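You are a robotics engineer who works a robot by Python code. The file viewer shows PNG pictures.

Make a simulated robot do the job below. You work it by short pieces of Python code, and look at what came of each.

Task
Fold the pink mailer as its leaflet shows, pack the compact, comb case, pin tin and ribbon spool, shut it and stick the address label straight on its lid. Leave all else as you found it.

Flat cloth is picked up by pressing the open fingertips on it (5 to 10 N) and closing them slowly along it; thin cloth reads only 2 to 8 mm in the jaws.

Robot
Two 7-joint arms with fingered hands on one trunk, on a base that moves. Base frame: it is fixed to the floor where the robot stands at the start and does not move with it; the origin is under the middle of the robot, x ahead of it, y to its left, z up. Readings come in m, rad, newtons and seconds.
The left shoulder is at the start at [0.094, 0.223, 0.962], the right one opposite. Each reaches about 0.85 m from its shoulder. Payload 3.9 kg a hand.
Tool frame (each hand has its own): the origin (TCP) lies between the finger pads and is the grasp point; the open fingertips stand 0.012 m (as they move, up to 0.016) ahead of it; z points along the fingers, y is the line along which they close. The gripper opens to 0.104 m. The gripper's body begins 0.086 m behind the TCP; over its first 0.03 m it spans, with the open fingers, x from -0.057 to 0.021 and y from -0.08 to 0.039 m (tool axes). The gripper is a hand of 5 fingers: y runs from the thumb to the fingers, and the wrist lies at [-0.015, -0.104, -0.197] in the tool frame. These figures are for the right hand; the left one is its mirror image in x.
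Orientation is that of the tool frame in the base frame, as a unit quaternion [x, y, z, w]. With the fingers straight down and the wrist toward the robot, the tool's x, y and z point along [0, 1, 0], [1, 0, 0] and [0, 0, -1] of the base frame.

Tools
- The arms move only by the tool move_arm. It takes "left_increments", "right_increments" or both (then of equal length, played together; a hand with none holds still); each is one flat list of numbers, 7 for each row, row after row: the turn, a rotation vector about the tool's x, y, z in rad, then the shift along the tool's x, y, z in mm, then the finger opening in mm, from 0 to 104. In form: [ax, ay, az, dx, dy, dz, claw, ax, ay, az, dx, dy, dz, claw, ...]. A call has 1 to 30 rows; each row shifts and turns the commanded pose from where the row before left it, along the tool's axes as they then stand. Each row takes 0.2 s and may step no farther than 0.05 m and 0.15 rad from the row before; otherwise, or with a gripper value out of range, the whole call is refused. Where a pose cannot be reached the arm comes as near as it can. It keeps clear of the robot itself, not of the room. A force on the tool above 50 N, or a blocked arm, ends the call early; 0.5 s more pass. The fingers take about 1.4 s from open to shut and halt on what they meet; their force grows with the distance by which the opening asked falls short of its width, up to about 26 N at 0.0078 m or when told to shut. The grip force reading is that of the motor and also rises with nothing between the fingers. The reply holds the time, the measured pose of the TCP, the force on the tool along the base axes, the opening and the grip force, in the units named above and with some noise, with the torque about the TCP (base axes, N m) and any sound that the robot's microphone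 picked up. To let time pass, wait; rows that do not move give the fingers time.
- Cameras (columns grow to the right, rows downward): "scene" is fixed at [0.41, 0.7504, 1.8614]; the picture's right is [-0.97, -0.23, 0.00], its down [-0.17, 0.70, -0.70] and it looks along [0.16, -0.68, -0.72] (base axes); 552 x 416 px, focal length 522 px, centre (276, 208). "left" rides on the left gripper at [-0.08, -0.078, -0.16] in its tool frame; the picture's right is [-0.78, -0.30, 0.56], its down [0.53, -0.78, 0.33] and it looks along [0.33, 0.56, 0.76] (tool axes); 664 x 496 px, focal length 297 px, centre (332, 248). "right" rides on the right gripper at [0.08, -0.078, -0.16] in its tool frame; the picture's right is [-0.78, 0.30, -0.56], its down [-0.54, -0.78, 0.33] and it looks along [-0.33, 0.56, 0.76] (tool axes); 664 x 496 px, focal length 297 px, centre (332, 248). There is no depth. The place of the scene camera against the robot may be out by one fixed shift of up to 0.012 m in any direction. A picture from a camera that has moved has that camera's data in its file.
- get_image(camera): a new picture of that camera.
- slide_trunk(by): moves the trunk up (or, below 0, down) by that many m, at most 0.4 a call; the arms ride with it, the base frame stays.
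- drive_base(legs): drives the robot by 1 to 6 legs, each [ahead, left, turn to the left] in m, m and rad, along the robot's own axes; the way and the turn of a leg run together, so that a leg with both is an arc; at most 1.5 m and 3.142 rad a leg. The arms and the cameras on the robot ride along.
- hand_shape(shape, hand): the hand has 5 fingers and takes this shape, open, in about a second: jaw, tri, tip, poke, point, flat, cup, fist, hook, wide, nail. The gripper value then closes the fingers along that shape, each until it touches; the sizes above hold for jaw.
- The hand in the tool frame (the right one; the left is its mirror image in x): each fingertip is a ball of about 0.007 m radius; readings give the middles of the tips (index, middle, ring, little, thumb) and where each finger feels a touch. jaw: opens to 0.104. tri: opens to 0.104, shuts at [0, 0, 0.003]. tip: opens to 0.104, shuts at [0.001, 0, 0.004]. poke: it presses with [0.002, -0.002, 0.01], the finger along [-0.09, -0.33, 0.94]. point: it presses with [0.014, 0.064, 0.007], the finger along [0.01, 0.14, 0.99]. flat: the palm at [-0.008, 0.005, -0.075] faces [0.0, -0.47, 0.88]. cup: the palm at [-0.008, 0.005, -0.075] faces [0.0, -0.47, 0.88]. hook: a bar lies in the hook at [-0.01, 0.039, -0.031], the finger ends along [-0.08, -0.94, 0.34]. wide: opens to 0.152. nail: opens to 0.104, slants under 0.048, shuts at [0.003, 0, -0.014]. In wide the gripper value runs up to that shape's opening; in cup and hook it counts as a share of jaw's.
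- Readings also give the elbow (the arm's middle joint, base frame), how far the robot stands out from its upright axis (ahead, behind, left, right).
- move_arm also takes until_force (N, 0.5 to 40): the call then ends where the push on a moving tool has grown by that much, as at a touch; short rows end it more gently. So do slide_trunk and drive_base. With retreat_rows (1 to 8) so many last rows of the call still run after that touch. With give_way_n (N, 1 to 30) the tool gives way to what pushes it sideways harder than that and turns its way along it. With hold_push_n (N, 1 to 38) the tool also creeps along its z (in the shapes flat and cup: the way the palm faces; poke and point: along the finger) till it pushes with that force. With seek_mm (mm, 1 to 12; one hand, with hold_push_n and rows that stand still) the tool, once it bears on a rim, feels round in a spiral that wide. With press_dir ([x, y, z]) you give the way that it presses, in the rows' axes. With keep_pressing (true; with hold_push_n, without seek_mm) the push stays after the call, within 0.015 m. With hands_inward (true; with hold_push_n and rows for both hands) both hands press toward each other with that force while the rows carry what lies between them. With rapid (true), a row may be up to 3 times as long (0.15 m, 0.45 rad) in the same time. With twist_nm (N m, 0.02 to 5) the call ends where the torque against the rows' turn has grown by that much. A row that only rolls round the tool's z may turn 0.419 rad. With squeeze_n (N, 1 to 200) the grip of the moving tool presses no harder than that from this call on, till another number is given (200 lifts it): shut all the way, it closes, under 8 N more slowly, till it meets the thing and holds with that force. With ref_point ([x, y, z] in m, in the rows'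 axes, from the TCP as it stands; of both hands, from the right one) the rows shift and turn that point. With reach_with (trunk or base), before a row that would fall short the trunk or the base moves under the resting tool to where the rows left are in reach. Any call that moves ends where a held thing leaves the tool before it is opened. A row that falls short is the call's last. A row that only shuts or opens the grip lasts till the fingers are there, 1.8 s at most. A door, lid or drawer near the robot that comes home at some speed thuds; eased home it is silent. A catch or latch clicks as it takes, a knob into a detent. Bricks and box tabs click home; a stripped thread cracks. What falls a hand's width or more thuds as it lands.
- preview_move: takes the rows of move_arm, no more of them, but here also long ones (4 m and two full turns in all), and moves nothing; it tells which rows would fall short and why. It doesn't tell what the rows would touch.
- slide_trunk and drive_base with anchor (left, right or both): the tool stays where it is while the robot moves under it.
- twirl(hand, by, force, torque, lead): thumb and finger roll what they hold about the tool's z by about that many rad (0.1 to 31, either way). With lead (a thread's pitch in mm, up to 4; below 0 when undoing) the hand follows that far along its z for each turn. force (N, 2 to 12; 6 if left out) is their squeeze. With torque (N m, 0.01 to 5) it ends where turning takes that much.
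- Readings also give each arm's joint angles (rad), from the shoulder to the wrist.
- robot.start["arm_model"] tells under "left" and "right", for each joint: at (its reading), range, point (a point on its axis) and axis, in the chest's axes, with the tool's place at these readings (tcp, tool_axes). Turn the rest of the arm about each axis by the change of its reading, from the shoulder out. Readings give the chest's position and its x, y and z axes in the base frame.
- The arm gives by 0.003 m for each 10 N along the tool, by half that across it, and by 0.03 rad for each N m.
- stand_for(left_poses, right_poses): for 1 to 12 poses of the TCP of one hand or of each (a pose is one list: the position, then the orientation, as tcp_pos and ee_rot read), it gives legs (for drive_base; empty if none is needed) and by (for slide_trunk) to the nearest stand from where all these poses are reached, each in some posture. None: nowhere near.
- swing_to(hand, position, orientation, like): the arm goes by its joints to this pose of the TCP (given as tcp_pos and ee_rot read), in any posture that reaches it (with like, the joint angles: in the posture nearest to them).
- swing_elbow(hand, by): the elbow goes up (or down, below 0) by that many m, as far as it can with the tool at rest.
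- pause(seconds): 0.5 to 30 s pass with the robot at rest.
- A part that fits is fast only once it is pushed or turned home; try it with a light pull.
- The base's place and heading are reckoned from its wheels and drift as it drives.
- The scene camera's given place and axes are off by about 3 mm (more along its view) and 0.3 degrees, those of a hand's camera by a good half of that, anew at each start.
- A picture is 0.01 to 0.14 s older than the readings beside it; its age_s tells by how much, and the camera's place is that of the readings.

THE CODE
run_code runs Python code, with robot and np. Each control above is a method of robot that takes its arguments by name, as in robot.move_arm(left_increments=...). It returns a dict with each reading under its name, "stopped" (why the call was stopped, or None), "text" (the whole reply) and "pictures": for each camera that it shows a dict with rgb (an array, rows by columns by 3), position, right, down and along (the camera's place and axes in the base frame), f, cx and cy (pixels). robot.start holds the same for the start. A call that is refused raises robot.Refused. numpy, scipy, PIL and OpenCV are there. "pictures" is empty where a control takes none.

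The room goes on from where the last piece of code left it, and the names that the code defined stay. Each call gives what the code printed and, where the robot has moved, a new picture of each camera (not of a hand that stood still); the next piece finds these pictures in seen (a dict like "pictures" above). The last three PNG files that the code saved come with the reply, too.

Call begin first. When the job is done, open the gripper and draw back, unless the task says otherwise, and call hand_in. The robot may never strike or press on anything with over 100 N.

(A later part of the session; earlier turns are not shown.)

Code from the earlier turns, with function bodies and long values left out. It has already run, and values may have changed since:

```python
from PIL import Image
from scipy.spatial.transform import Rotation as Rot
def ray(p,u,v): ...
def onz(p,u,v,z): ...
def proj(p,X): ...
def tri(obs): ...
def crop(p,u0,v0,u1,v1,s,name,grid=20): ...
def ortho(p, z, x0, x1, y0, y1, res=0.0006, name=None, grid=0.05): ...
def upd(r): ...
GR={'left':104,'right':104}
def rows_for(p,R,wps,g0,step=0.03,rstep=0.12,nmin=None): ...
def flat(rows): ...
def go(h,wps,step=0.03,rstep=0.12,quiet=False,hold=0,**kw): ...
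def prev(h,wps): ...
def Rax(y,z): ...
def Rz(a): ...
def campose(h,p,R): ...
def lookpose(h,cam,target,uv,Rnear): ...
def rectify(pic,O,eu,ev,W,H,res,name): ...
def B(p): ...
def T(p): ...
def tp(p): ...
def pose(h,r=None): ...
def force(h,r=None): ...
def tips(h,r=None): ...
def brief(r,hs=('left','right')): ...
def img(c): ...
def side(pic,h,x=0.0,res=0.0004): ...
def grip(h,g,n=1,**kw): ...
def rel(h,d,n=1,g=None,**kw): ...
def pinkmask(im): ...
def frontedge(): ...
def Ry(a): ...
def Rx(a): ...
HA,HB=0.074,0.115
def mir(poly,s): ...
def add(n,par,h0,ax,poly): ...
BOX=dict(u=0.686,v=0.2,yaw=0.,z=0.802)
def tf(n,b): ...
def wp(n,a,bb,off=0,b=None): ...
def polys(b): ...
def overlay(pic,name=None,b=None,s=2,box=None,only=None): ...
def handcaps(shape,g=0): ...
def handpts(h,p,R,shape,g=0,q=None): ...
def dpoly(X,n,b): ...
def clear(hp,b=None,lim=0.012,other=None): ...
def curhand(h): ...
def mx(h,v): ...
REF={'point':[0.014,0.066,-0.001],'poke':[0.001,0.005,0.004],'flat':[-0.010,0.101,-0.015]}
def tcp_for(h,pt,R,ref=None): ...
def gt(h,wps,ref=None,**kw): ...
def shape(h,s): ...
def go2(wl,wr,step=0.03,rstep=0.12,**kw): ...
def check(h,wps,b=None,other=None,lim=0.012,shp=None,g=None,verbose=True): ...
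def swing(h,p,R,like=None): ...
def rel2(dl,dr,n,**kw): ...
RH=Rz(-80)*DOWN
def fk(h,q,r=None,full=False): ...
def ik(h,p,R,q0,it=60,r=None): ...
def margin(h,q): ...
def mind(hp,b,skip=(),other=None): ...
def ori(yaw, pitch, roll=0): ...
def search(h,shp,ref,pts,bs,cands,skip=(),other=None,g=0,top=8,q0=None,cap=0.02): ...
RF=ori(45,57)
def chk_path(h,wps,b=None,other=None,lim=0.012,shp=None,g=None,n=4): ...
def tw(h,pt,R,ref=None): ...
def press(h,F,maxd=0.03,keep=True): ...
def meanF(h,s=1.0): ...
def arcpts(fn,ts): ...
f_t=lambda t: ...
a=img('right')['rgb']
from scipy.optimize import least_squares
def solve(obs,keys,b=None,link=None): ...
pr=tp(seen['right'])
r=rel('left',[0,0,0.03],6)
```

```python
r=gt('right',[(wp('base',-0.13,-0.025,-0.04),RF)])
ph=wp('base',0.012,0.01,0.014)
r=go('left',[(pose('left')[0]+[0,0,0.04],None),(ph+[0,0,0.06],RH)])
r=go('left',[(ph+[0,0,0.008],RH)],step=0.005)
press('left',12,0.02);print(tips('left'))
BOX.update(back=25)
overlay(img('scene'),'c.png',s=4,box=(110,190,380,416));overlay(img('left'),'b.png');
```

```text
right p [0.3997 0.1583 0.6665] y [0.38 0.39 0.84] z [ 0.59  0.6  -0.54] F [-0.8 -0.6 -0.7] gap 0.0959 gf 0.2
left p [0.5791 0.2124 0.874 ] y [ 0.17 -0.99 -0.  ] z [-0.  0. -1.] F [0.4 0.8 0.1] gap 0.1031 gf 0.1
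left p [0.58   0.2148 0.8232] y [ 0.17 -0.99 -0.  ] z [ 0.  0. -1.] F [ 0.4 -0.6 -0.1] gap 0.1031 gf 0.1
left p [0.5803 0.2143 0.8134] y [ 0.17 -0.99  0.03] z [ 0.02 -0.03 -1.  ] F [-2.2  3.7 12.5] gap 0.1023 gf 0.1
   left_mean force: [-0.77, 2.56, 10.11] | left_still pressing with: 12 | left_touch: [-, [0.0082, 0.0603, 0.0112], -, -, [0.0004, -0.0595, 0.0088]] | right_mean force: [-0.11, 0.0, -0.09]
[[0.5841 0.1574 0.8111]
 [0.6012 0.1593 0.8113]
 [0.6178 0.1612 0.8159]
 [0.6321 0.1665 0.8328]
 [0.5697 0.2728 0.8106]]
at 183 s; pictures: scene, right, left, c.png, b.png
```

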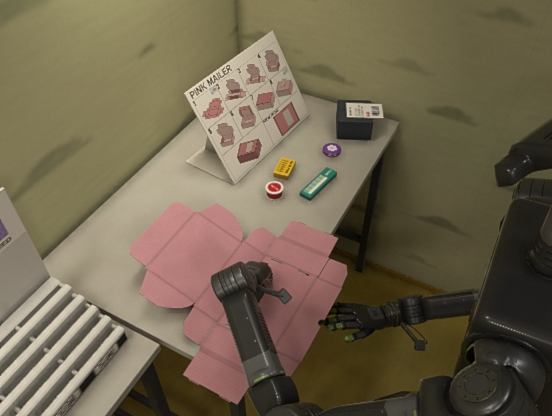

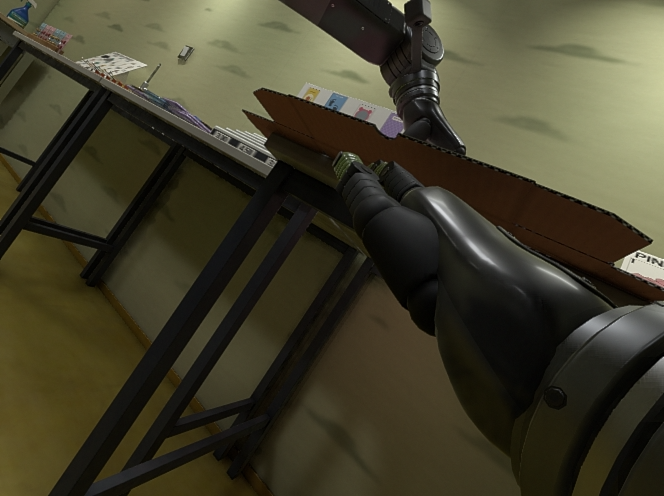

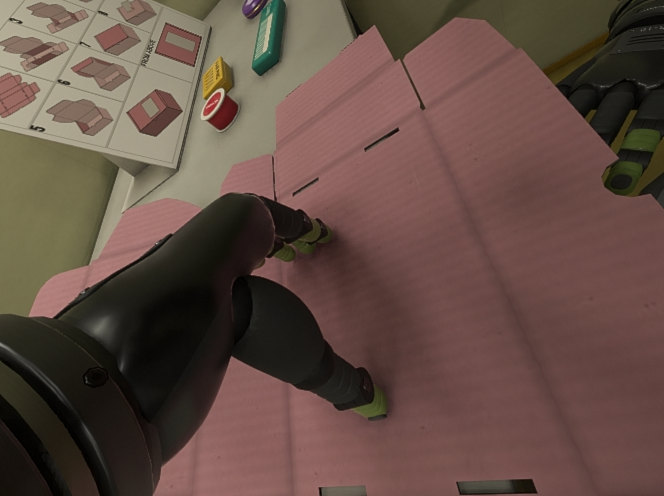

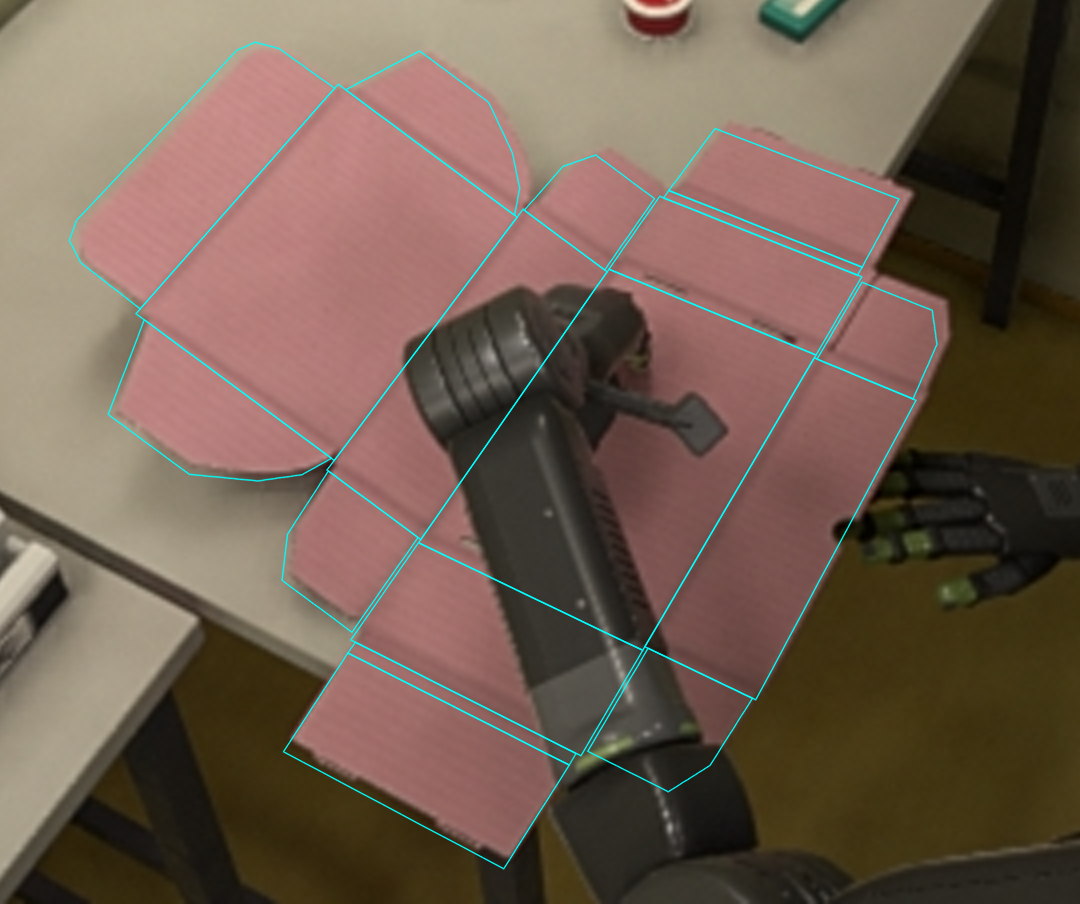

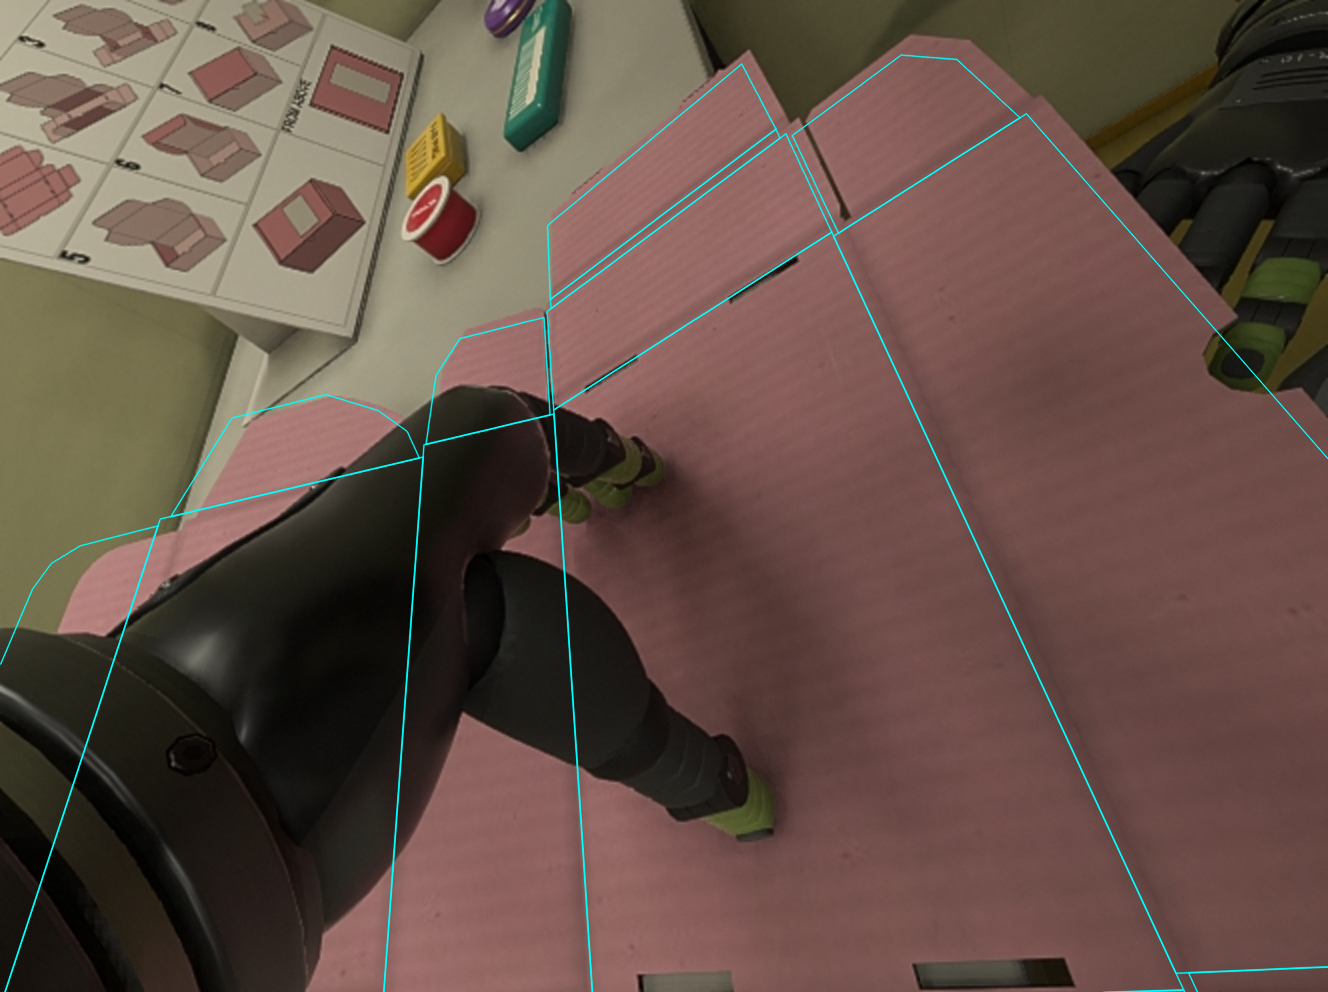

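```python
pl_=tp(seen['left'])
c=solve([(pl_,'base',0.054,-0.109,293,194),(pl_,'base',0.024,-0.109,318,179),(pl_,'base',-0.024,-0.109,365,150),(pl_,'base',-0.054,-0.109,398,129),(pl_,'base',0.054,0.1065,319,487),(pl_,'base',-0.024,0.1065,457,482),(pl_,'base',-0.054,0.1065,535,479),(pl_,'front',-0.143,-0.1125,521,48)],['u','v','yaw','z'])
hpL=curhand('left')
ths=(0,30,60,90,112)
Bs=[dict(BOX,front=t) for t in ths]
pts=[wp('front',-0.126,-0.03,-0.008,b) for b in Bs]
cands=[tuple((y,p0+(p1-p0)*t/112,0) for t in ths) for y in(10,20,30,45) for p0 in(50,60) for p1 in(10,20,30,40,50)]
res=search('right','flat',mx('right',REF['flat']),pts,Bs,cands,skip=[('front',['m2','r2','i2'])],other=hpL,top=0)
for x in res[:10]: print(x[1][0],x[1][-1],x[2:])
```

```text
{'u': 0.5629, 'v': 0.2054, 'yaw': -0.5373, 'z': 0.805} res [-0.5  1.3 -0.1  0.3 -0.5  0.1 -0.   0.1  1.2  1.   1.3 -0.1 -2.3 -0.5  1.4 -1.4]
(30, 60.0, 0) (30, 40.0, 0) (np.float64(0.4), 2, 'front/l2@4', array([-0.07,  0.55, -0.7 ,  2.11, -0.49, -0.41,  0.83]))
(30, 60.0, 0) (30, 30.0, 0) (np.float64(0.27), 4, 'front/m1@0', array([ 0.08,  0.65, -0.81,  2.24, -0.22, -0.72,  0.74]))
(20, 60.0, 0) (20, 30.0, 0) (np.float64(0.22), 4, 'front/m1@0', array([-0.17,  0.3 , -0.62,  2.24, -0.36, -0.79,  0.49]))
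(20, 60.0, 0) (20, 40.0, 0) (np.float64(0.22), 4, 'front/m1@0', array([-0.27,  0.24, -0.55,  2.11, -0.55, -0.44,  0.58]))
(20, 60.0, 0) (20, 50.0, 0) (np.float64(0.22), 4, 'front/m1@0', array([-0.35,  0.05, -0.38,  1.95, -0.66, -0.04,  0.56]))
(30, 50.0, 0) (30, 40.0, 0) (np.float64(0.39), 0, 'front/m1@0', array([-0.08,  0.55, -0.7 ,  2.11, -0.48, -0.41,  0.83]))
(20, 60.0, 0) (20, 20.0, 0) (np.float64(0.18), 4, 'front/m1@0', array([-0.06,  0.28, -0.64,  2.33, -0.2 , -1.13,  0.39]))
(30, 60.0, 0) (30, 20.0, 0) (np.float64(0.19), 4, 'front/m1@0', array([ 0.23,  0.66, -0.85,  2.33,  0.02, -1.02,  0.65]))
(20, 60.0, 0) (20, 10.0, 0) (np.float64(0.14), 4, 'front/m1@0', array([ 0.06,  0.19, -0.61,  2.36, -0.08, -1.47,  0.31]))
(20, 50.0, 0) (20, 40.0, 0) (np.float64(0.3), 1, 'front/m1@0', array([-0.26,  0.24, -0.55,  2.11, -0.56, -0.44,  0.6 ]))
at 183 s; pictures: none, as the robot has not moved
```

```python
BOX.update(u=0.564,v=0.204,yaw=-0.4,z=0.8005)
def hold(h,F):
    pd=[float(x) for x in pose(h)[1].inv().apply([0,0,-1])]
    r=upd(robot.move_arm(**{h+'_increments':[0,0,0,0,0,0,GR[h]]*8},hold_push_n=F,press_dir=pd,keep_pressing=True));brief(r,(h,));return r
hold('left',18)
def f_front(t,rr=0.050,off=-0.008): return (wp('front',-HA-rr,-0.028,off,dict(BOX,front=t)),ori(28,60-26*max(t,0)/112))
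r=gt('right',[(f_front(0,off=-0.025))],step=0.01)
for ts in([0,10,20,30],[40,50,60],[70,80,90]):
    r=gt('right',[f_front(t) for t in ts],step=0.005,rstep=0.05);print(ts[-1],meanF('right'),tips('right')[1],f_front(ts[-1])[0])
overlay(img('left'),'b.png',b=dict(BOX,front=90));
```

```text
left p [0.5808 0.2164 0.812 ] y [ 0.17 -0.99  0.03] z [ 0.02 -0.03 -1.  ] F [-4.   7.3 18.9] gap 0.0955 gf 0.1
   left_mean force: [-1.57, 6.28, 17.58] | left_still pressing with: 18 | left_touch: [-, [0.0079, 0.0625, 0.011], -, -, [-0.0007, -0.0604, 0.0073]] | right_mean force: [0.22, -0.05, 0.0]
right p [0.4056 0.1663 0.6798] y [0.44 0.23 0.87] z [ 0.76  0.41 -0.5 ] F [-0.6  0.2  0.7] gap 0.0959 gf 0.1
   left_still pressing with: 18 | left_touch: [-, [0.0076, 0.0637, 0.011], -, -, [-0.0017, -0.0622, 0.0064]]
right p [0.394  0.1614 0.7274] y [0.53 0.29 0.8 ] z [ 0.7   0.38 -0.6 ] F [-2.4  0.3 -4.9] gap 0.0959 gf 0.1
   left_still pressing with: 18 | left_touch: [-, [0.0069, 0.0629, 0.012], -, -, [-0.0021, -0.0647, 0.0067]] | right_touch: [-, [-0.0144, 0.1148, -0.0186], -, -, -]
30 [-2.58  0.55 -4.6 ] [0.4416 0.1759 0.8204] [0.4425 0.1768 0.8186]
right p [0.4001 0.1579 0.7574] y [0.61 0.32 0.72] z [ 0.64  0.34 -0.69] F [-3.8 -1.6 -4.8] gap 0.0959 gf 0.1
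   left_still pressing with: 18 | left_touch: [-, [0.0065, 0.0617, 0.0121], -, -, [-0.0024, -0.0649, 0.0074]] | right_touch: [-, [-0.0164, 0.1151, -0.0194], -, -, -]
60 [-4.26 -1.6  -4.05] [0.4586 0.1756 0.8461] [0.4579 0.1767 0.8398]
right p [0.4149 0.1549 0.7761] y [0.69 0.37 0.63] z [ 0.56  0.29 -0.78] F [-2.5  0.3 -2.2] gap 0.0959 gf 0.0
   left_still pressing with: 18 | left_touch: [-, [0.0074, 0.0605, 0.0124], -, -, [-0.0043, -0.063, 0.0083]] | right_touch: [-, -, [-0.0361, 0.1032, -0.0215], -, -]
90 [-3.07  0.42 -1.21] [0.4813 0.1777 0.8586] [0.4818 0.1766 0.8505]
at 198 s; pictures: scene, right, left, b.png
```

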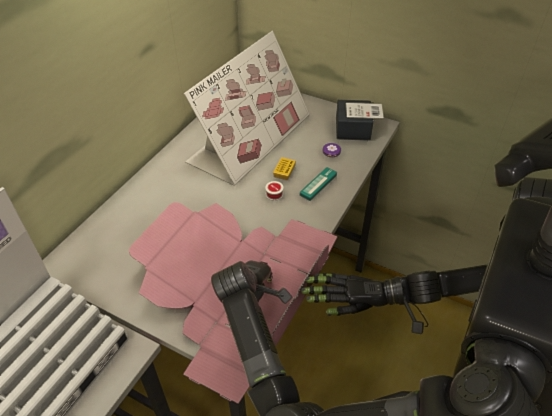

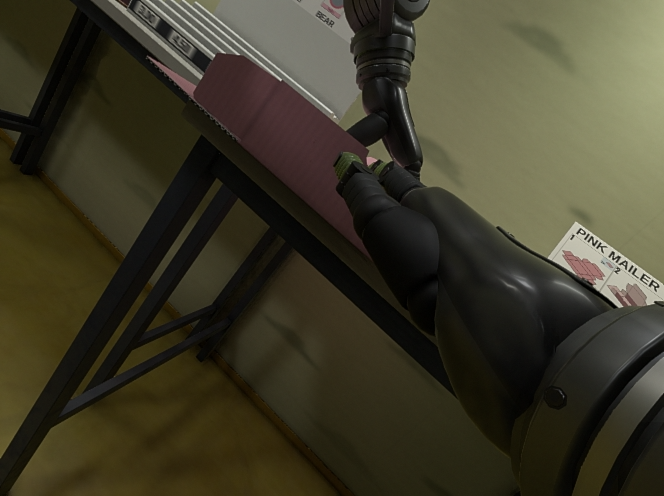

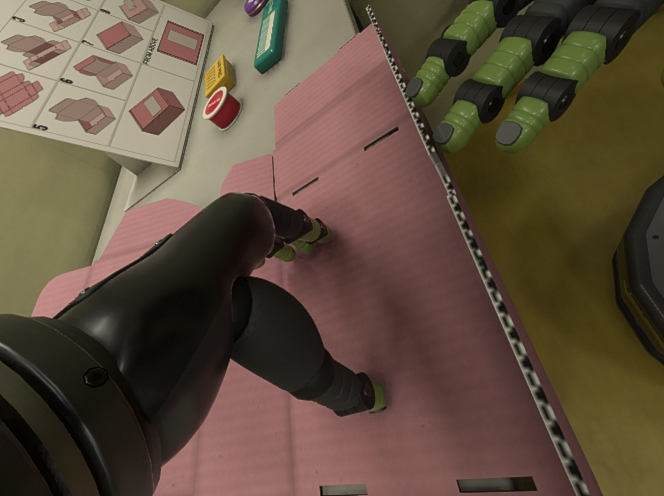

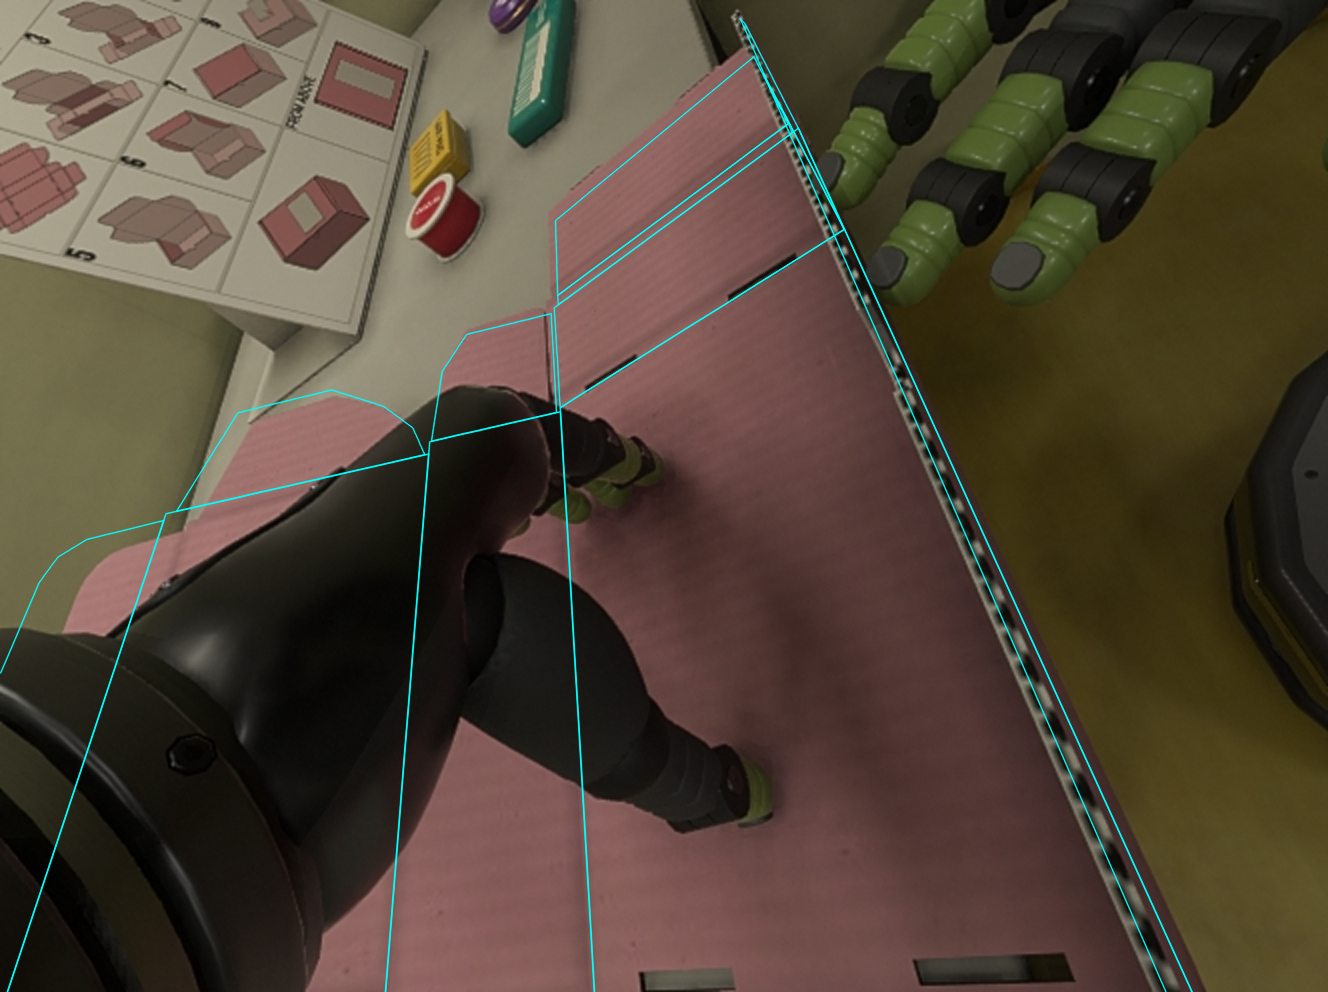

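```python
r=gt('right',[f_front(t,0.045) for t in(96,102,108)],step=0.004,rstep=0.05);print(meanF('right'),tips('right')[1],f_front(108,0.045)[0])
A=img('left')
r=rel('right',[-0.05,-0.01,0],10)
Bp=img('left')
Image.fromarray(np.hstack([A['rgb'],Bp['rgb']])).save('a.png')
overlay(Bp,'b.png',b=dict(BOX,front=90));
```

```text
right p [0.4287 0.1521 0.7823] y [0.71 0.38 0.6 ] z [ 0.54  0.27 -0.8 ] F [ 0.1 -1.3 12.2] gap 0.0959 gf 0.1
   left_still pressing with: 18 | left_touch: [-, [0.0063, 0.0619, 0.0114], -, -, [-0.0036, -0.0615, 0.0085]] | right_touch: [-, [-0.0142, 0.1136, -0.0188], [-0.0341, 0.1063, -0.0249], -, -]
[ 0.31 -1.15 13.03] [0.4978 0.1775 0.8617] [0.4961 0.1765 0.8458]
at 206 s; pictures: scene, right, a.png, b.png
```

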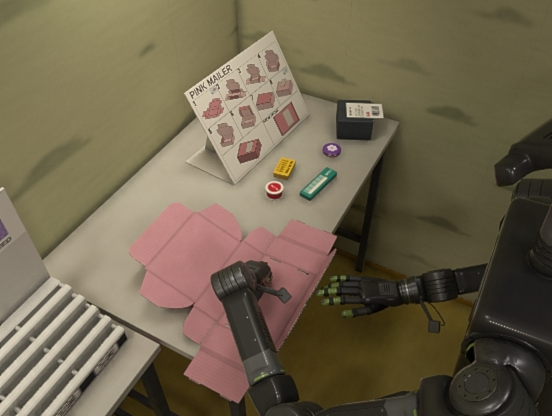

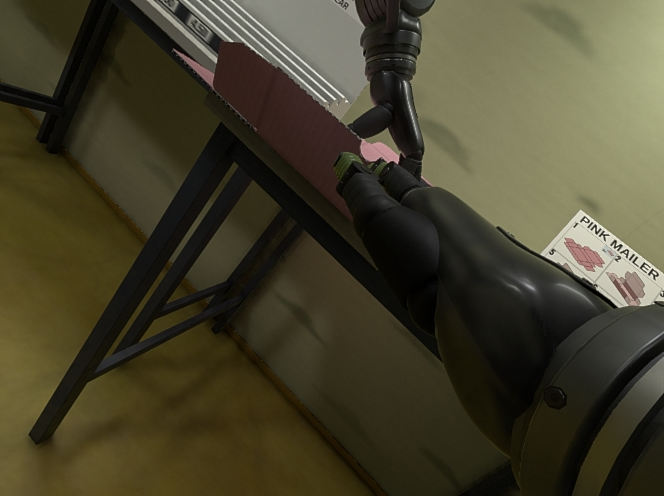

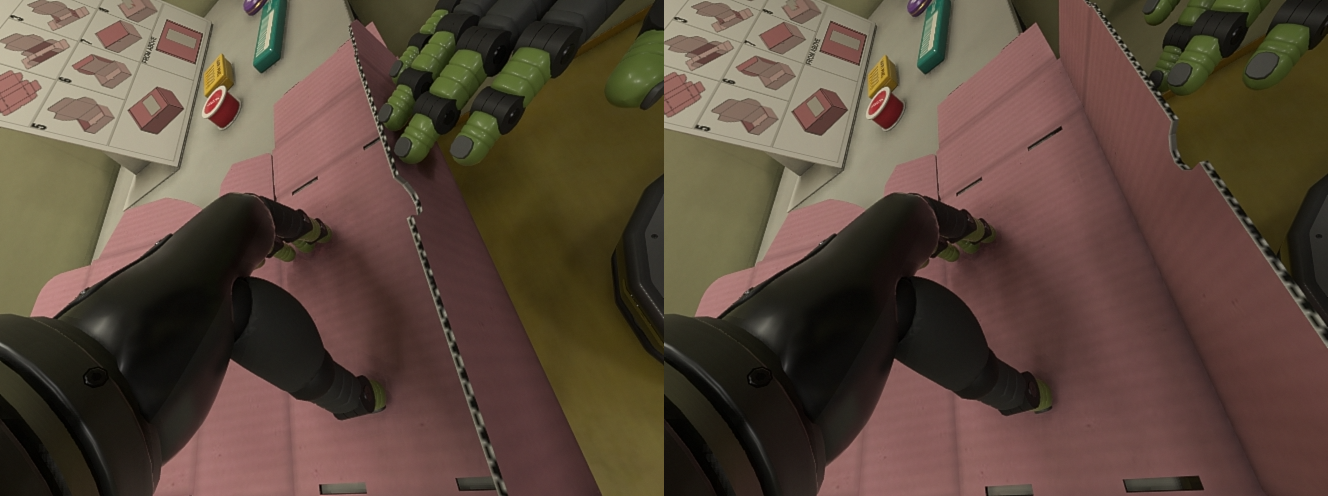

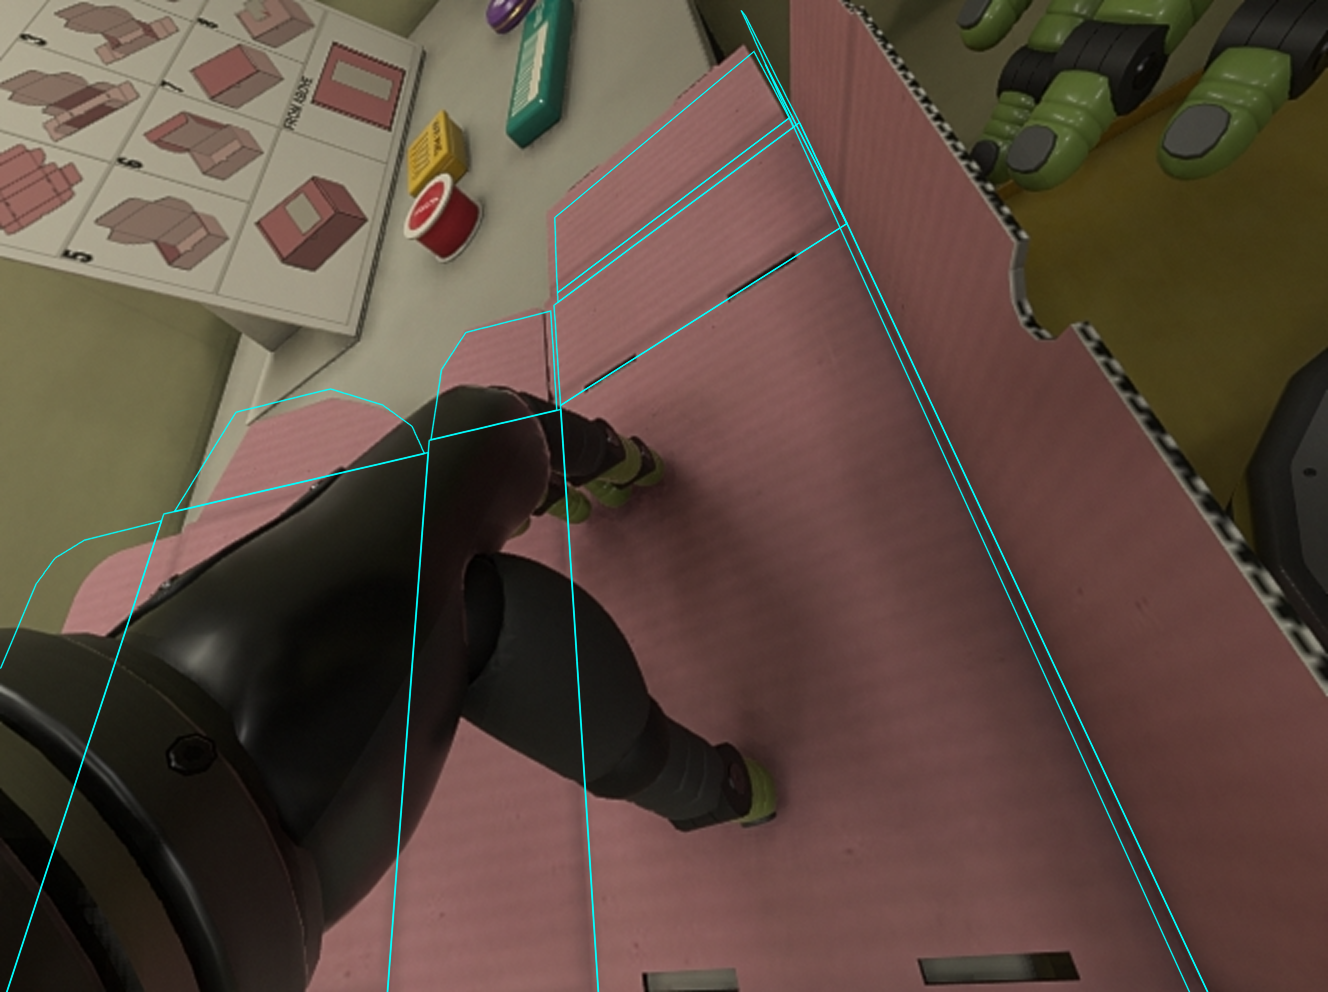

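```python
solve([(A,'front',-0.143,-0.011,400,177),(A,'front',-0.143,0.011,413,216)],['front'],b=dict(BOX,front=100))
solve([(Bp,'front',-0.143,-0.011,511,119),(Bp,'front',-0.143,0.011,540,163)],['front'],b=dict(BOX,front=80))
r=upd(robot.pause(seconds=8));Cp=img('left');crop(Cp,400,0,664,300,3,'a.png')
```

```text
{'front': 104.3935} res [0.6 0.8 1.5 2.2]
{'front': 66.9967} res [1.4 6.2 1.3 4.3]
at 216 s; pictures: scene, a.png
```

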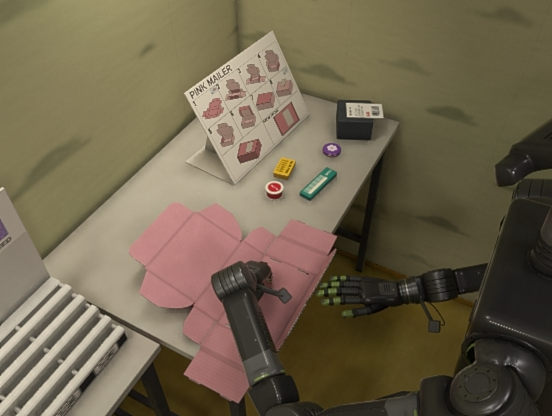

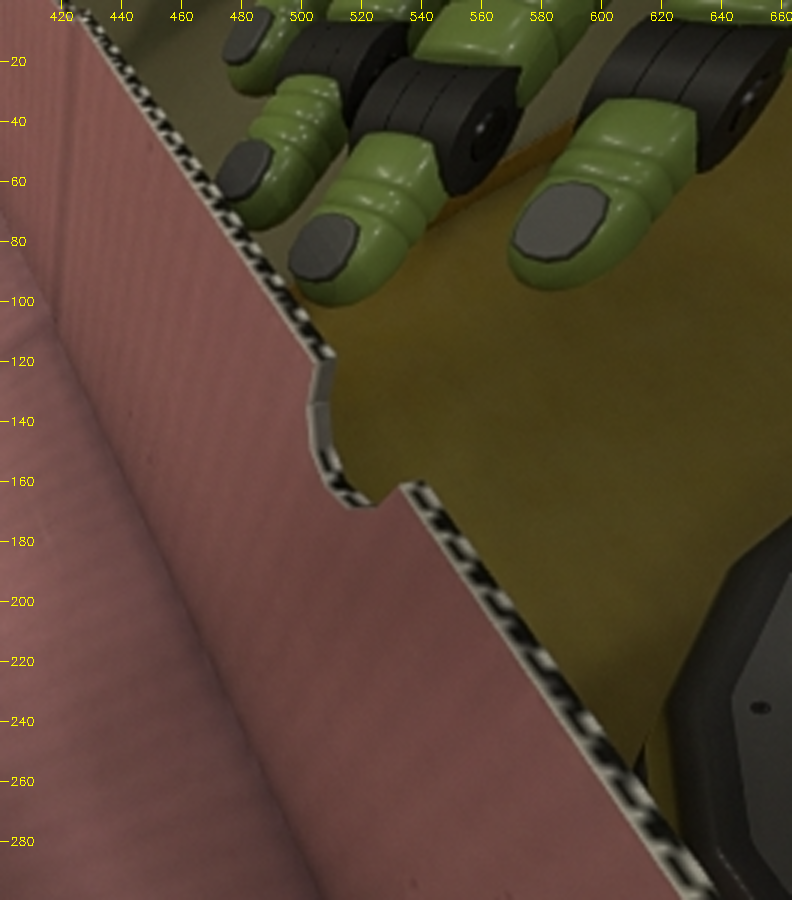

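```python
def f_front(t,rr=0.053,off=-0.010): return (wp('front',-HA-rr,-0.04,off,dict(BOX,front=t)),ori(22,np.interp(t,[60,135],[42,20])))
W=[f_front(t) for t in(55,90,115,135)]
check('right',[tw('right',*w) for w in W],b=[dict(BOX,front=t) for t in(67,90,115,135)],other=curhand('left'))
r=gt('right',[f_front(55)],step=0.01)
for ts in([65,75,85,95,105],[112,118],[124,130]):
    r=gt('right',[f_front(t) for t in ts],step=0.005,rstep=0.05);print(ts[-1],meanF('right'),tips('right')[1],f_front(ts[-1])[0])
A=img('left')
r=gt('right',[f_front(t) for t in (115,100,85,70,55)],step=0.008)
Bp=img('left')
Image.fromarray(np.hstack([A['rgb'],Bp['rgb']])).save('a.png')
```

```text
0 err 0.0000 [-0.46  0.25 -0.48  2.13 -0.72 -0.23  0.7 ] 
1 err 0.0000 [-0.22  0.42 -0.65  2.27 -0.46 -0.68  0.64] front/m2:2 front/r2:2
2 err 0.0002 [-0.05  0.45 -0.69  2.3  -0.25 -0.93  0.56] front/m2:2 front/r2:1
3 err 0.0000 [ 0.07  0.43 -0.69  2.29 -0.1  -1.09  0.52] front/m2:2 front/r2:2
right p [0.3871 0.1501 0.759 ] y [0.69 0.28 0.67] z [ 0.62  0.25 -0.74] F [-0.  -0.2  0. ] gap 0.0959 gf 0.1
   left_still pressing with: 18 | left_touch: [-, [0.0076, 0.0622, 0.0102], -, -, [-0.0048, -0.0632, 0.0074]]
right p [0.4122 0.1411 0.7927] y [0.81 0.33 0.48] z [ 0.45  0.18 -0.87] F [-2.1  0.4 -1. ] gap 0.0959 gf 0.1
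   left_still pressing with: 18 | left_touch: [-, [0.007, 0.0611, 0.0104], -, -, [-0.0048, -0.0629, 0.009]] | right_touch: [-, [-0.0145, 0.1115, -0.0172], [-0.0376, 0.1057, -0.0216], -, -]
105 [-1.71 -0.1   0.06] [0.494  0.1615 0.8685] [0.4938 0.1645 0.8543]
right p [0.4234 0.1432 0.7964] y [0.84 0.33 0.43] z [ 0.4   0.16 -0.9 ] F [-2.3 -1.6  1.2] gap 0.0959 gf 0.1
   left_still pressing with: 18 | left_touch: [-, [0.006, 0.062, 0.0109], -, -, [-0.0051, -0.0634, 0.0079]] | right_touch: [-, [-0.013, 0.1121, -0.0173], [-0.0355, 0.1022, -0.0195], -, -]
118 [-1.37 -1.2   2.93] [0.5089 0.1667 0.8616] [0.5058 0.1644 0.852 ]
right p [0.4319 0.1413 0.7971] y [0.86 0.35 0.37] z [ 0.34  0.14 -0.93] F [-1.3 -0.1  4.8] gap 0.0959 gf 0.0
   left_still pressing with: 18 | left_touch: [-, [0.0077, 0.0619, 0.0114], -, -, [-0.0044, -0.0634, 0.0078]] | right_touch: [-, [-0.0122, 0.1113, -0.0175], [-0.0352, 0.1011, -0.0183], -, -]
130 [-0.96 -0.02  4.25] [0.5205 0.1664 0.8554] [0.5161 0.1643 0.8475]
right p [0.3848 0.1495 0.7562] y [0.7  0.28 0.65] z [ 0.6   0.25 -0.76] F [0.  0.  1.1] gap 0.0959 gf 0.1
   left_still pressing with: 18 | left_touch: [-, [0.008, 0.0614, 0.0111], -, -, [-0.0051, -0.0628, 0.008]]
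at 231 s; pictures: scene, right, a.png
```

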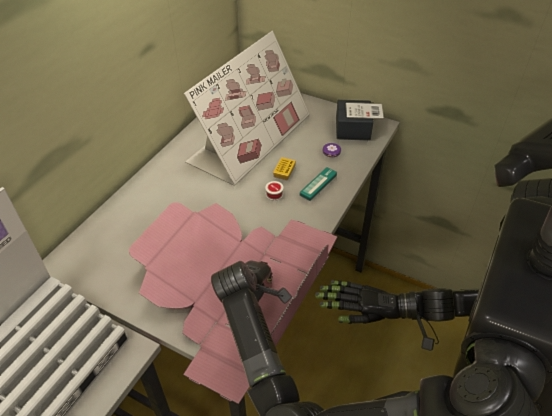

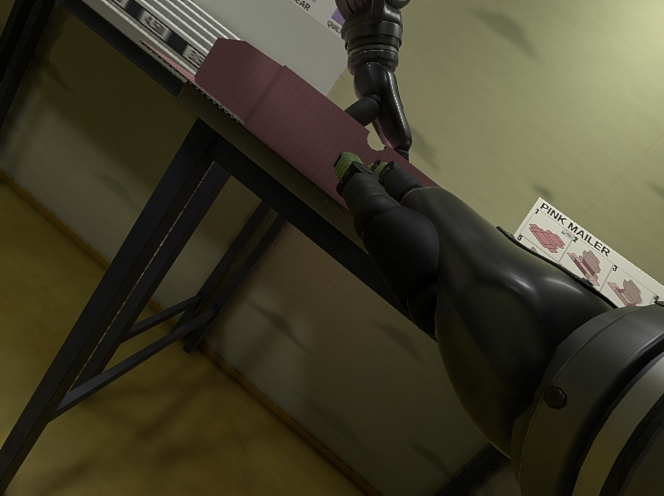

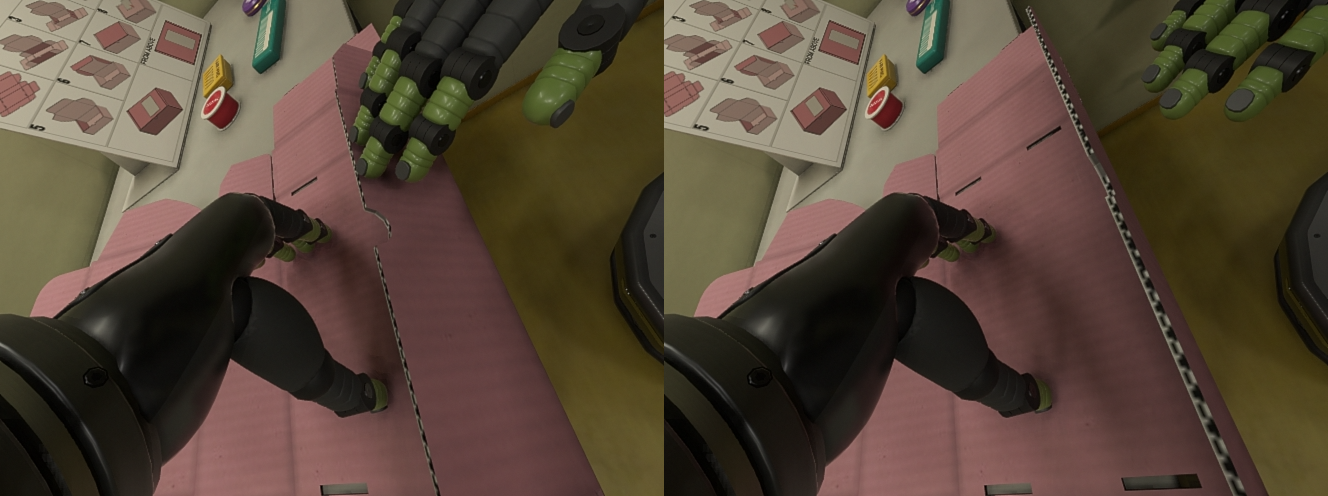

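```python
solve([(A,'front',-0.143,-0.011,365,209),(A,'front',-0.143,0.011,377,249)],['front'],b=dict(BOX,front=120))
solve([(Bp,'front',-0.143,-0.011,429,155),(Bp,'front',-0.143,0.011,446,197)],['front'],b=dict(BOX,front=80))
BOX['front']=91
overlay(img('right'),'a.png');overlay(img('scene'),'c.png',s=4,box=(110,190,380,416));
```

```text
{'front': 124.1585} res [3.4 2.6 1.2 0.9]
{'front': 92.0392} res [1.7 4.6 3.  4.4]
at 234 s; pictures: a.png, c.png
```

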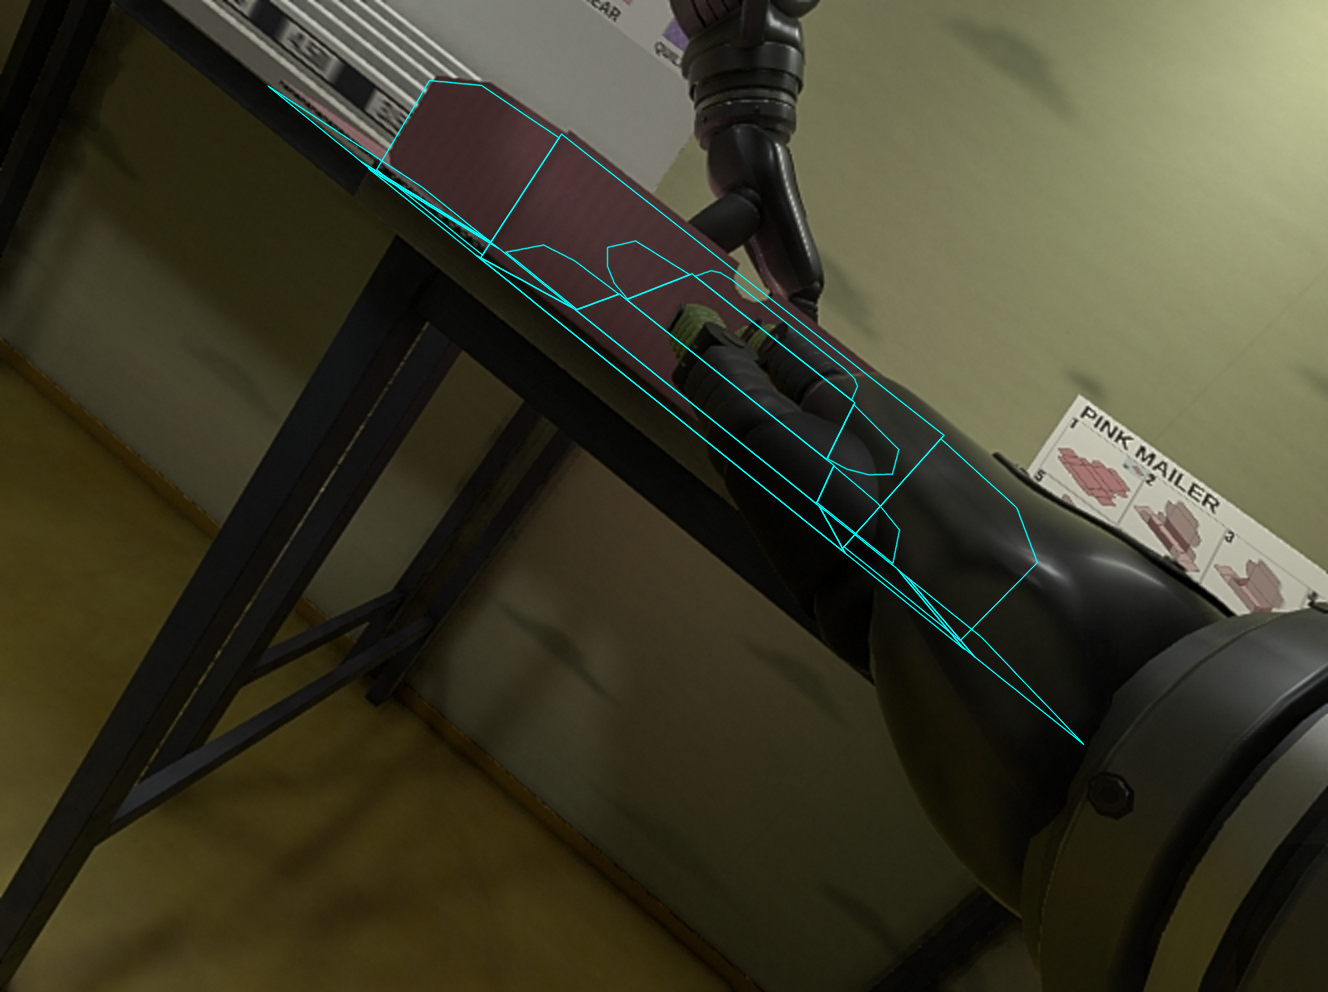

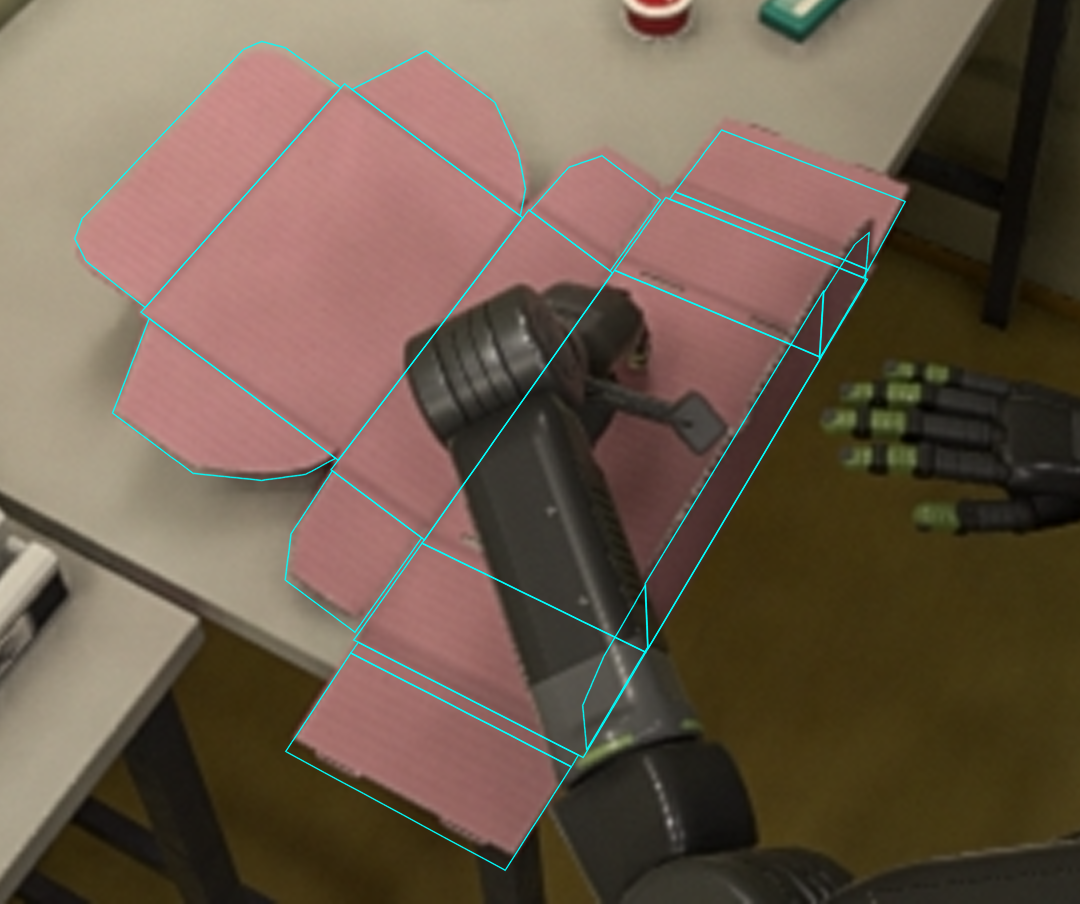

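```python
BOX['back']=22
ths=(22,50,80,105,127)
Bs=[dict(BOX,back=t) for t in ths]
tipsk=['i2','m2','r2']
for h,s in(('left',1),('right',-1)):
  for shp in('flat','point'):
    for a,bb in((0.0,0.10),(-0.015,0.10)):
        print('HOLD',h,shp,a,bb)
        pt=wp('base',a,s*bb,0.008)
        search(h,shp,mx(h,REF[shp]),[pt]*2,[Bs[-1],Bs[-2]],[(-s*y,p,r_) for y in(50,65,80,95) for p in(-10,0,15,30,45) for r_ in(0,)],skip=[('base',tipsk),('table',tipsk),('outL',tipsk),('outR',tipsk)],top=2)
for h,s in(('left',1),('right',-1)):
  for shp in('flat','point'):
    print('PUSH',h,shp)
    n='flL' if s>0 else 'flR'
    pts=[wp(n,0.215,s*0.13,-0.009,b) for b in Bs]
    cands=[tuple((-s*(y0+(y1-y0)*k/4),p0+(p1-p0)*k/4,-s*(r1*k/4)) for k in range(5)) for y0 in(50,70) for y1 in(70,90,110) for p0 in((40,55) if shp=='flat' else (70,85)) for p1 in((0,30) if shp=='flat' else (30,60)) for r1 in(-40,0,40)]
    res=search(h,shp,mx(h,REF[shp]),pts,Bs,cands,skip=[(n,tipsk+['i1'])],top=0)
    for x in res[:4]: print(x[1][0],x[1][-1],x[2:])
```

```text
HOLD left flat 0.0 0.1
(-80, 15, 0) 0.81 0 feL/t1@0 [ 0.62  0.73 -0.6   1.41  1.71 -1.2  -1.23]
(-80, 0, 0) 0.7 -3 beL/l1@0 [ 0.76  0.75 -0.71  1.53  1.48 -1.31 -0.95]
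HOLD left flat -0.015 0.1
(-50, -10, 0) 0.53 1 front/t2@0 [ 0.69  0.83 -0.77  1.99  1.04 -1.33 -0.02]
(-65, -10, 0) 0.67 0 feL/t2@0 [ 0.75  0.81 -0.77  1.83  1.22 -1.34 -0.4 ]
HOLD left point 0.0 0.1
(-65, 15, 0) 0.9 3 flL/palm@0 [ 0.57  0.74 -0.59  1.62  1.5  -0.99 -0.83]
(-65, 30, 0) 1.01 -4 outL/m1@0 [ 0.42  0.69 -0.47  1.5   1.8  -0.89 -1.22]
HOLD left point -0.015 0.1
(-80, 15, 0) 0.8 -1 beL/l0@0 [ 0.68  0.68 -0.62  1.42  1.66 -1.21 -1.15]
(-65, 15, 0) 0.84 -2 feL/t0@0 [ 0.53  0.77 -0.58  1.68  1.49 -0.97 -0.81]
HOLD right flat 0.0 0.1
(80, 0, 0) 0.98 -4 beR/l1@0 [ 1.2   0.87 -1.42  1.54  1.82 -0.94 -0.96]
(80, 30, 0) 0.7 -4 inR/t0@0 [ 1.23  0.82 -1.87  1.22 -0.06  0.83  1.05]
HOLD right flat -0.015 0.1
(50, -10, 0) 0.53 1 front/t2@0 [ 0.77  0.82 -0.89  1.98  1.04 -1.29  0.04]
(65, -10, 0) 0.69 0 feR/t2@0 [ 0.96  0.86 -1.07  1.83  1.3  -1.18 -0.32]
HOLD right point 0.0 0.1
(65, 15, 0) 0.82 2 beR/l0@0 [ 1.21  0.93 -1.59  1.62  2.04 -0.48 -0.94]
(65, 30, 0) 0.56 -4 outR/m1@0 [ 1.36  0.89 -2.01  1.51  0.31  0.45  0.88]
HOLD right point -0.015 0.1
(65, 15, 0) 0.83 -1 feR/t0@0 [ 1.22  0.96 -1.62  1.68  2.01 -0.45 -0.91]
(65, 30, 0) 0.59 -4 outR/m1@0 [ 1.33  0.93 -1.98  1.57  0.28  0.41  0.87]
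PUSH left flat
(-50.0, 40.0, -0.0) (-70.0, 0.0, -0.0) (np.float64(0.36), -8, 'flL/m1@0', array([ 0.87,  0.94, -0.67,  1.79,  1.56, -1.35, -0.61]))
(-50.0, 40.0, -0.0) (-70.0, 30.0, -0.0) (np.float64(0.36), -8, 'flL/m1@0', array([ 0.41,  0.84, -0.33,  1.65,  1.9 , -1.06, -1.14]))
(-50.0, 40.0, -0.0) (-110.0, 0.0, -40.0) (np.float64(0.36), -8, 'flL/m1@2', array([ 0.87,  0.94, -0.67,  1.79,  1.56, -1.35, -0.61]))
(-50.0, 40.0, -0.0) (-90.0, 30.0, -0.0) (np.float64(0.36), -8, 'flL/m1@2', array([ 0.74,  0.68, -0.44,  1.21,  1.96, -1.53, -1.43]))
PUSH left point
PUSH right flat
PUSH right point
at 234 s; pictures: none, as the robot has not moved
```

```python
_ori=ori
def ori(*a): return a[0] if isinstance(a[0],Rot) else _ori(*a)
for shp in('flat','point'):
  for a in(0.01,0.03):
    print('HOLD',shp,a)
    pt=wp('base',a,-0.02,0.008)
    search('right',shp,mx('right',REF[shp]),[pt]*2,[Bs[-1],Bs[-2]],[(y,p,0) for y in(0,15,30,45) for p in(-30,-20,-10,0,10)],skip=[('base',tipsk),('table',tipsk)],top=3)
def nrm(n,b): return -tf(n,b)[0][:,2]
for g in(60,):
  for rr in(0.215,0.235):
    pts=[wp('lid',rr,0.112,-0.009,b) for b in Bs]
    cands=[];names={}
    for al in(0,15,30):      # swing of the fingers toward the panel's outer side
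      for be in(-30,-15,0,15,30):  # swing along the panel
        c=[]
        for b in Bs:
            Rp=tf('lid',b)[0];n=-Rp[:,2];e=Rp[:,0];z=-Rp[:,1]
            R=Rax(n,z)*Rx(al)*Ry(be);c.append((R,))
        c=tuple(c);cands.append(c);names[id(c)]=(al,be)
    res=search('left','jaw',np.array([0.002,g/2000+0.007,0.004]),pts,Bs,cands,skip=[('lid',tipsk),('flL',tipsk)],g=g,top=0,q0=[0.6,0.8,-0.6,1.5,1.0,-0.5,-2.0])
    for x in res[:5]: print(g,rr,names[id(x[1])],x[2:])
```

```text
HOLD flat 0.01
(0, -10, 0) 0.16 -1 front/t0@0 [ 0.37 -0.19 -0.55  1.9  -0.25 -1.85  0.45]
(45, -10, 0) 0.54 -8 front/t1@0 [ 0.76  0.49 -0.85  1.89  0.8  -1.47  0.18]
(30, 0, 0) 0.48 -10 front/t1@0 [ 0.5   0.4  -0.75  2.03  0.4  -1.42  0.38]
HOLD flat 0.03
(0, -10, 0) 0.18 -1 tuck/wrist@0 [ 0.43 -0.18 -0.54  1.84 -0.21 -1.83  0.47]
(45, 0, 0) 0.64 -7 front/t0@0 [ 0.73  0.59 -0.91  1.88  0.79 -1.16  0.17]
(30, 0, 0) 0.55 -14 front/t0@0 [ 0.55  0.4  -0.75  1.97  0.44 -1.39  0.37]
HOLD point 0.01
(15, 0, 0) 0.43 -12 front/t0@0 [ 0.47  0.17 -0.63  1.95  0.13 -1.58  0.44]
(30, 0, 0) 0.6 -13 lid/palm@0 [ 0.62  0.39 -0.75  1.91  0.49 -1.4   0.35]
(0, 10, 0) 0.33 -13 front/t0@0 [ 0.22 -0.07 -0.58  1.97 -0.39 -1.43  0.49]
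HOLD point 0.03
(0, 0, 0) 0.32 -4 lid/palm@0 [ 0.41 -0.08 -0.54  1.86 -0.21 -1.63  0.48]
(15, 10, 0) 0.57 -7 front/t0@0 [ 0.4   0.22 -0.65  1.94  0.04 -1.33  0.48]
(0, 10, 0) 0.34 -10 front/t0@0 [ 0.28 -0.07 -0.56  1.91 -0.36 -1.41  0.51]
at 234 s; pictures: none, as the robot has not moved
```

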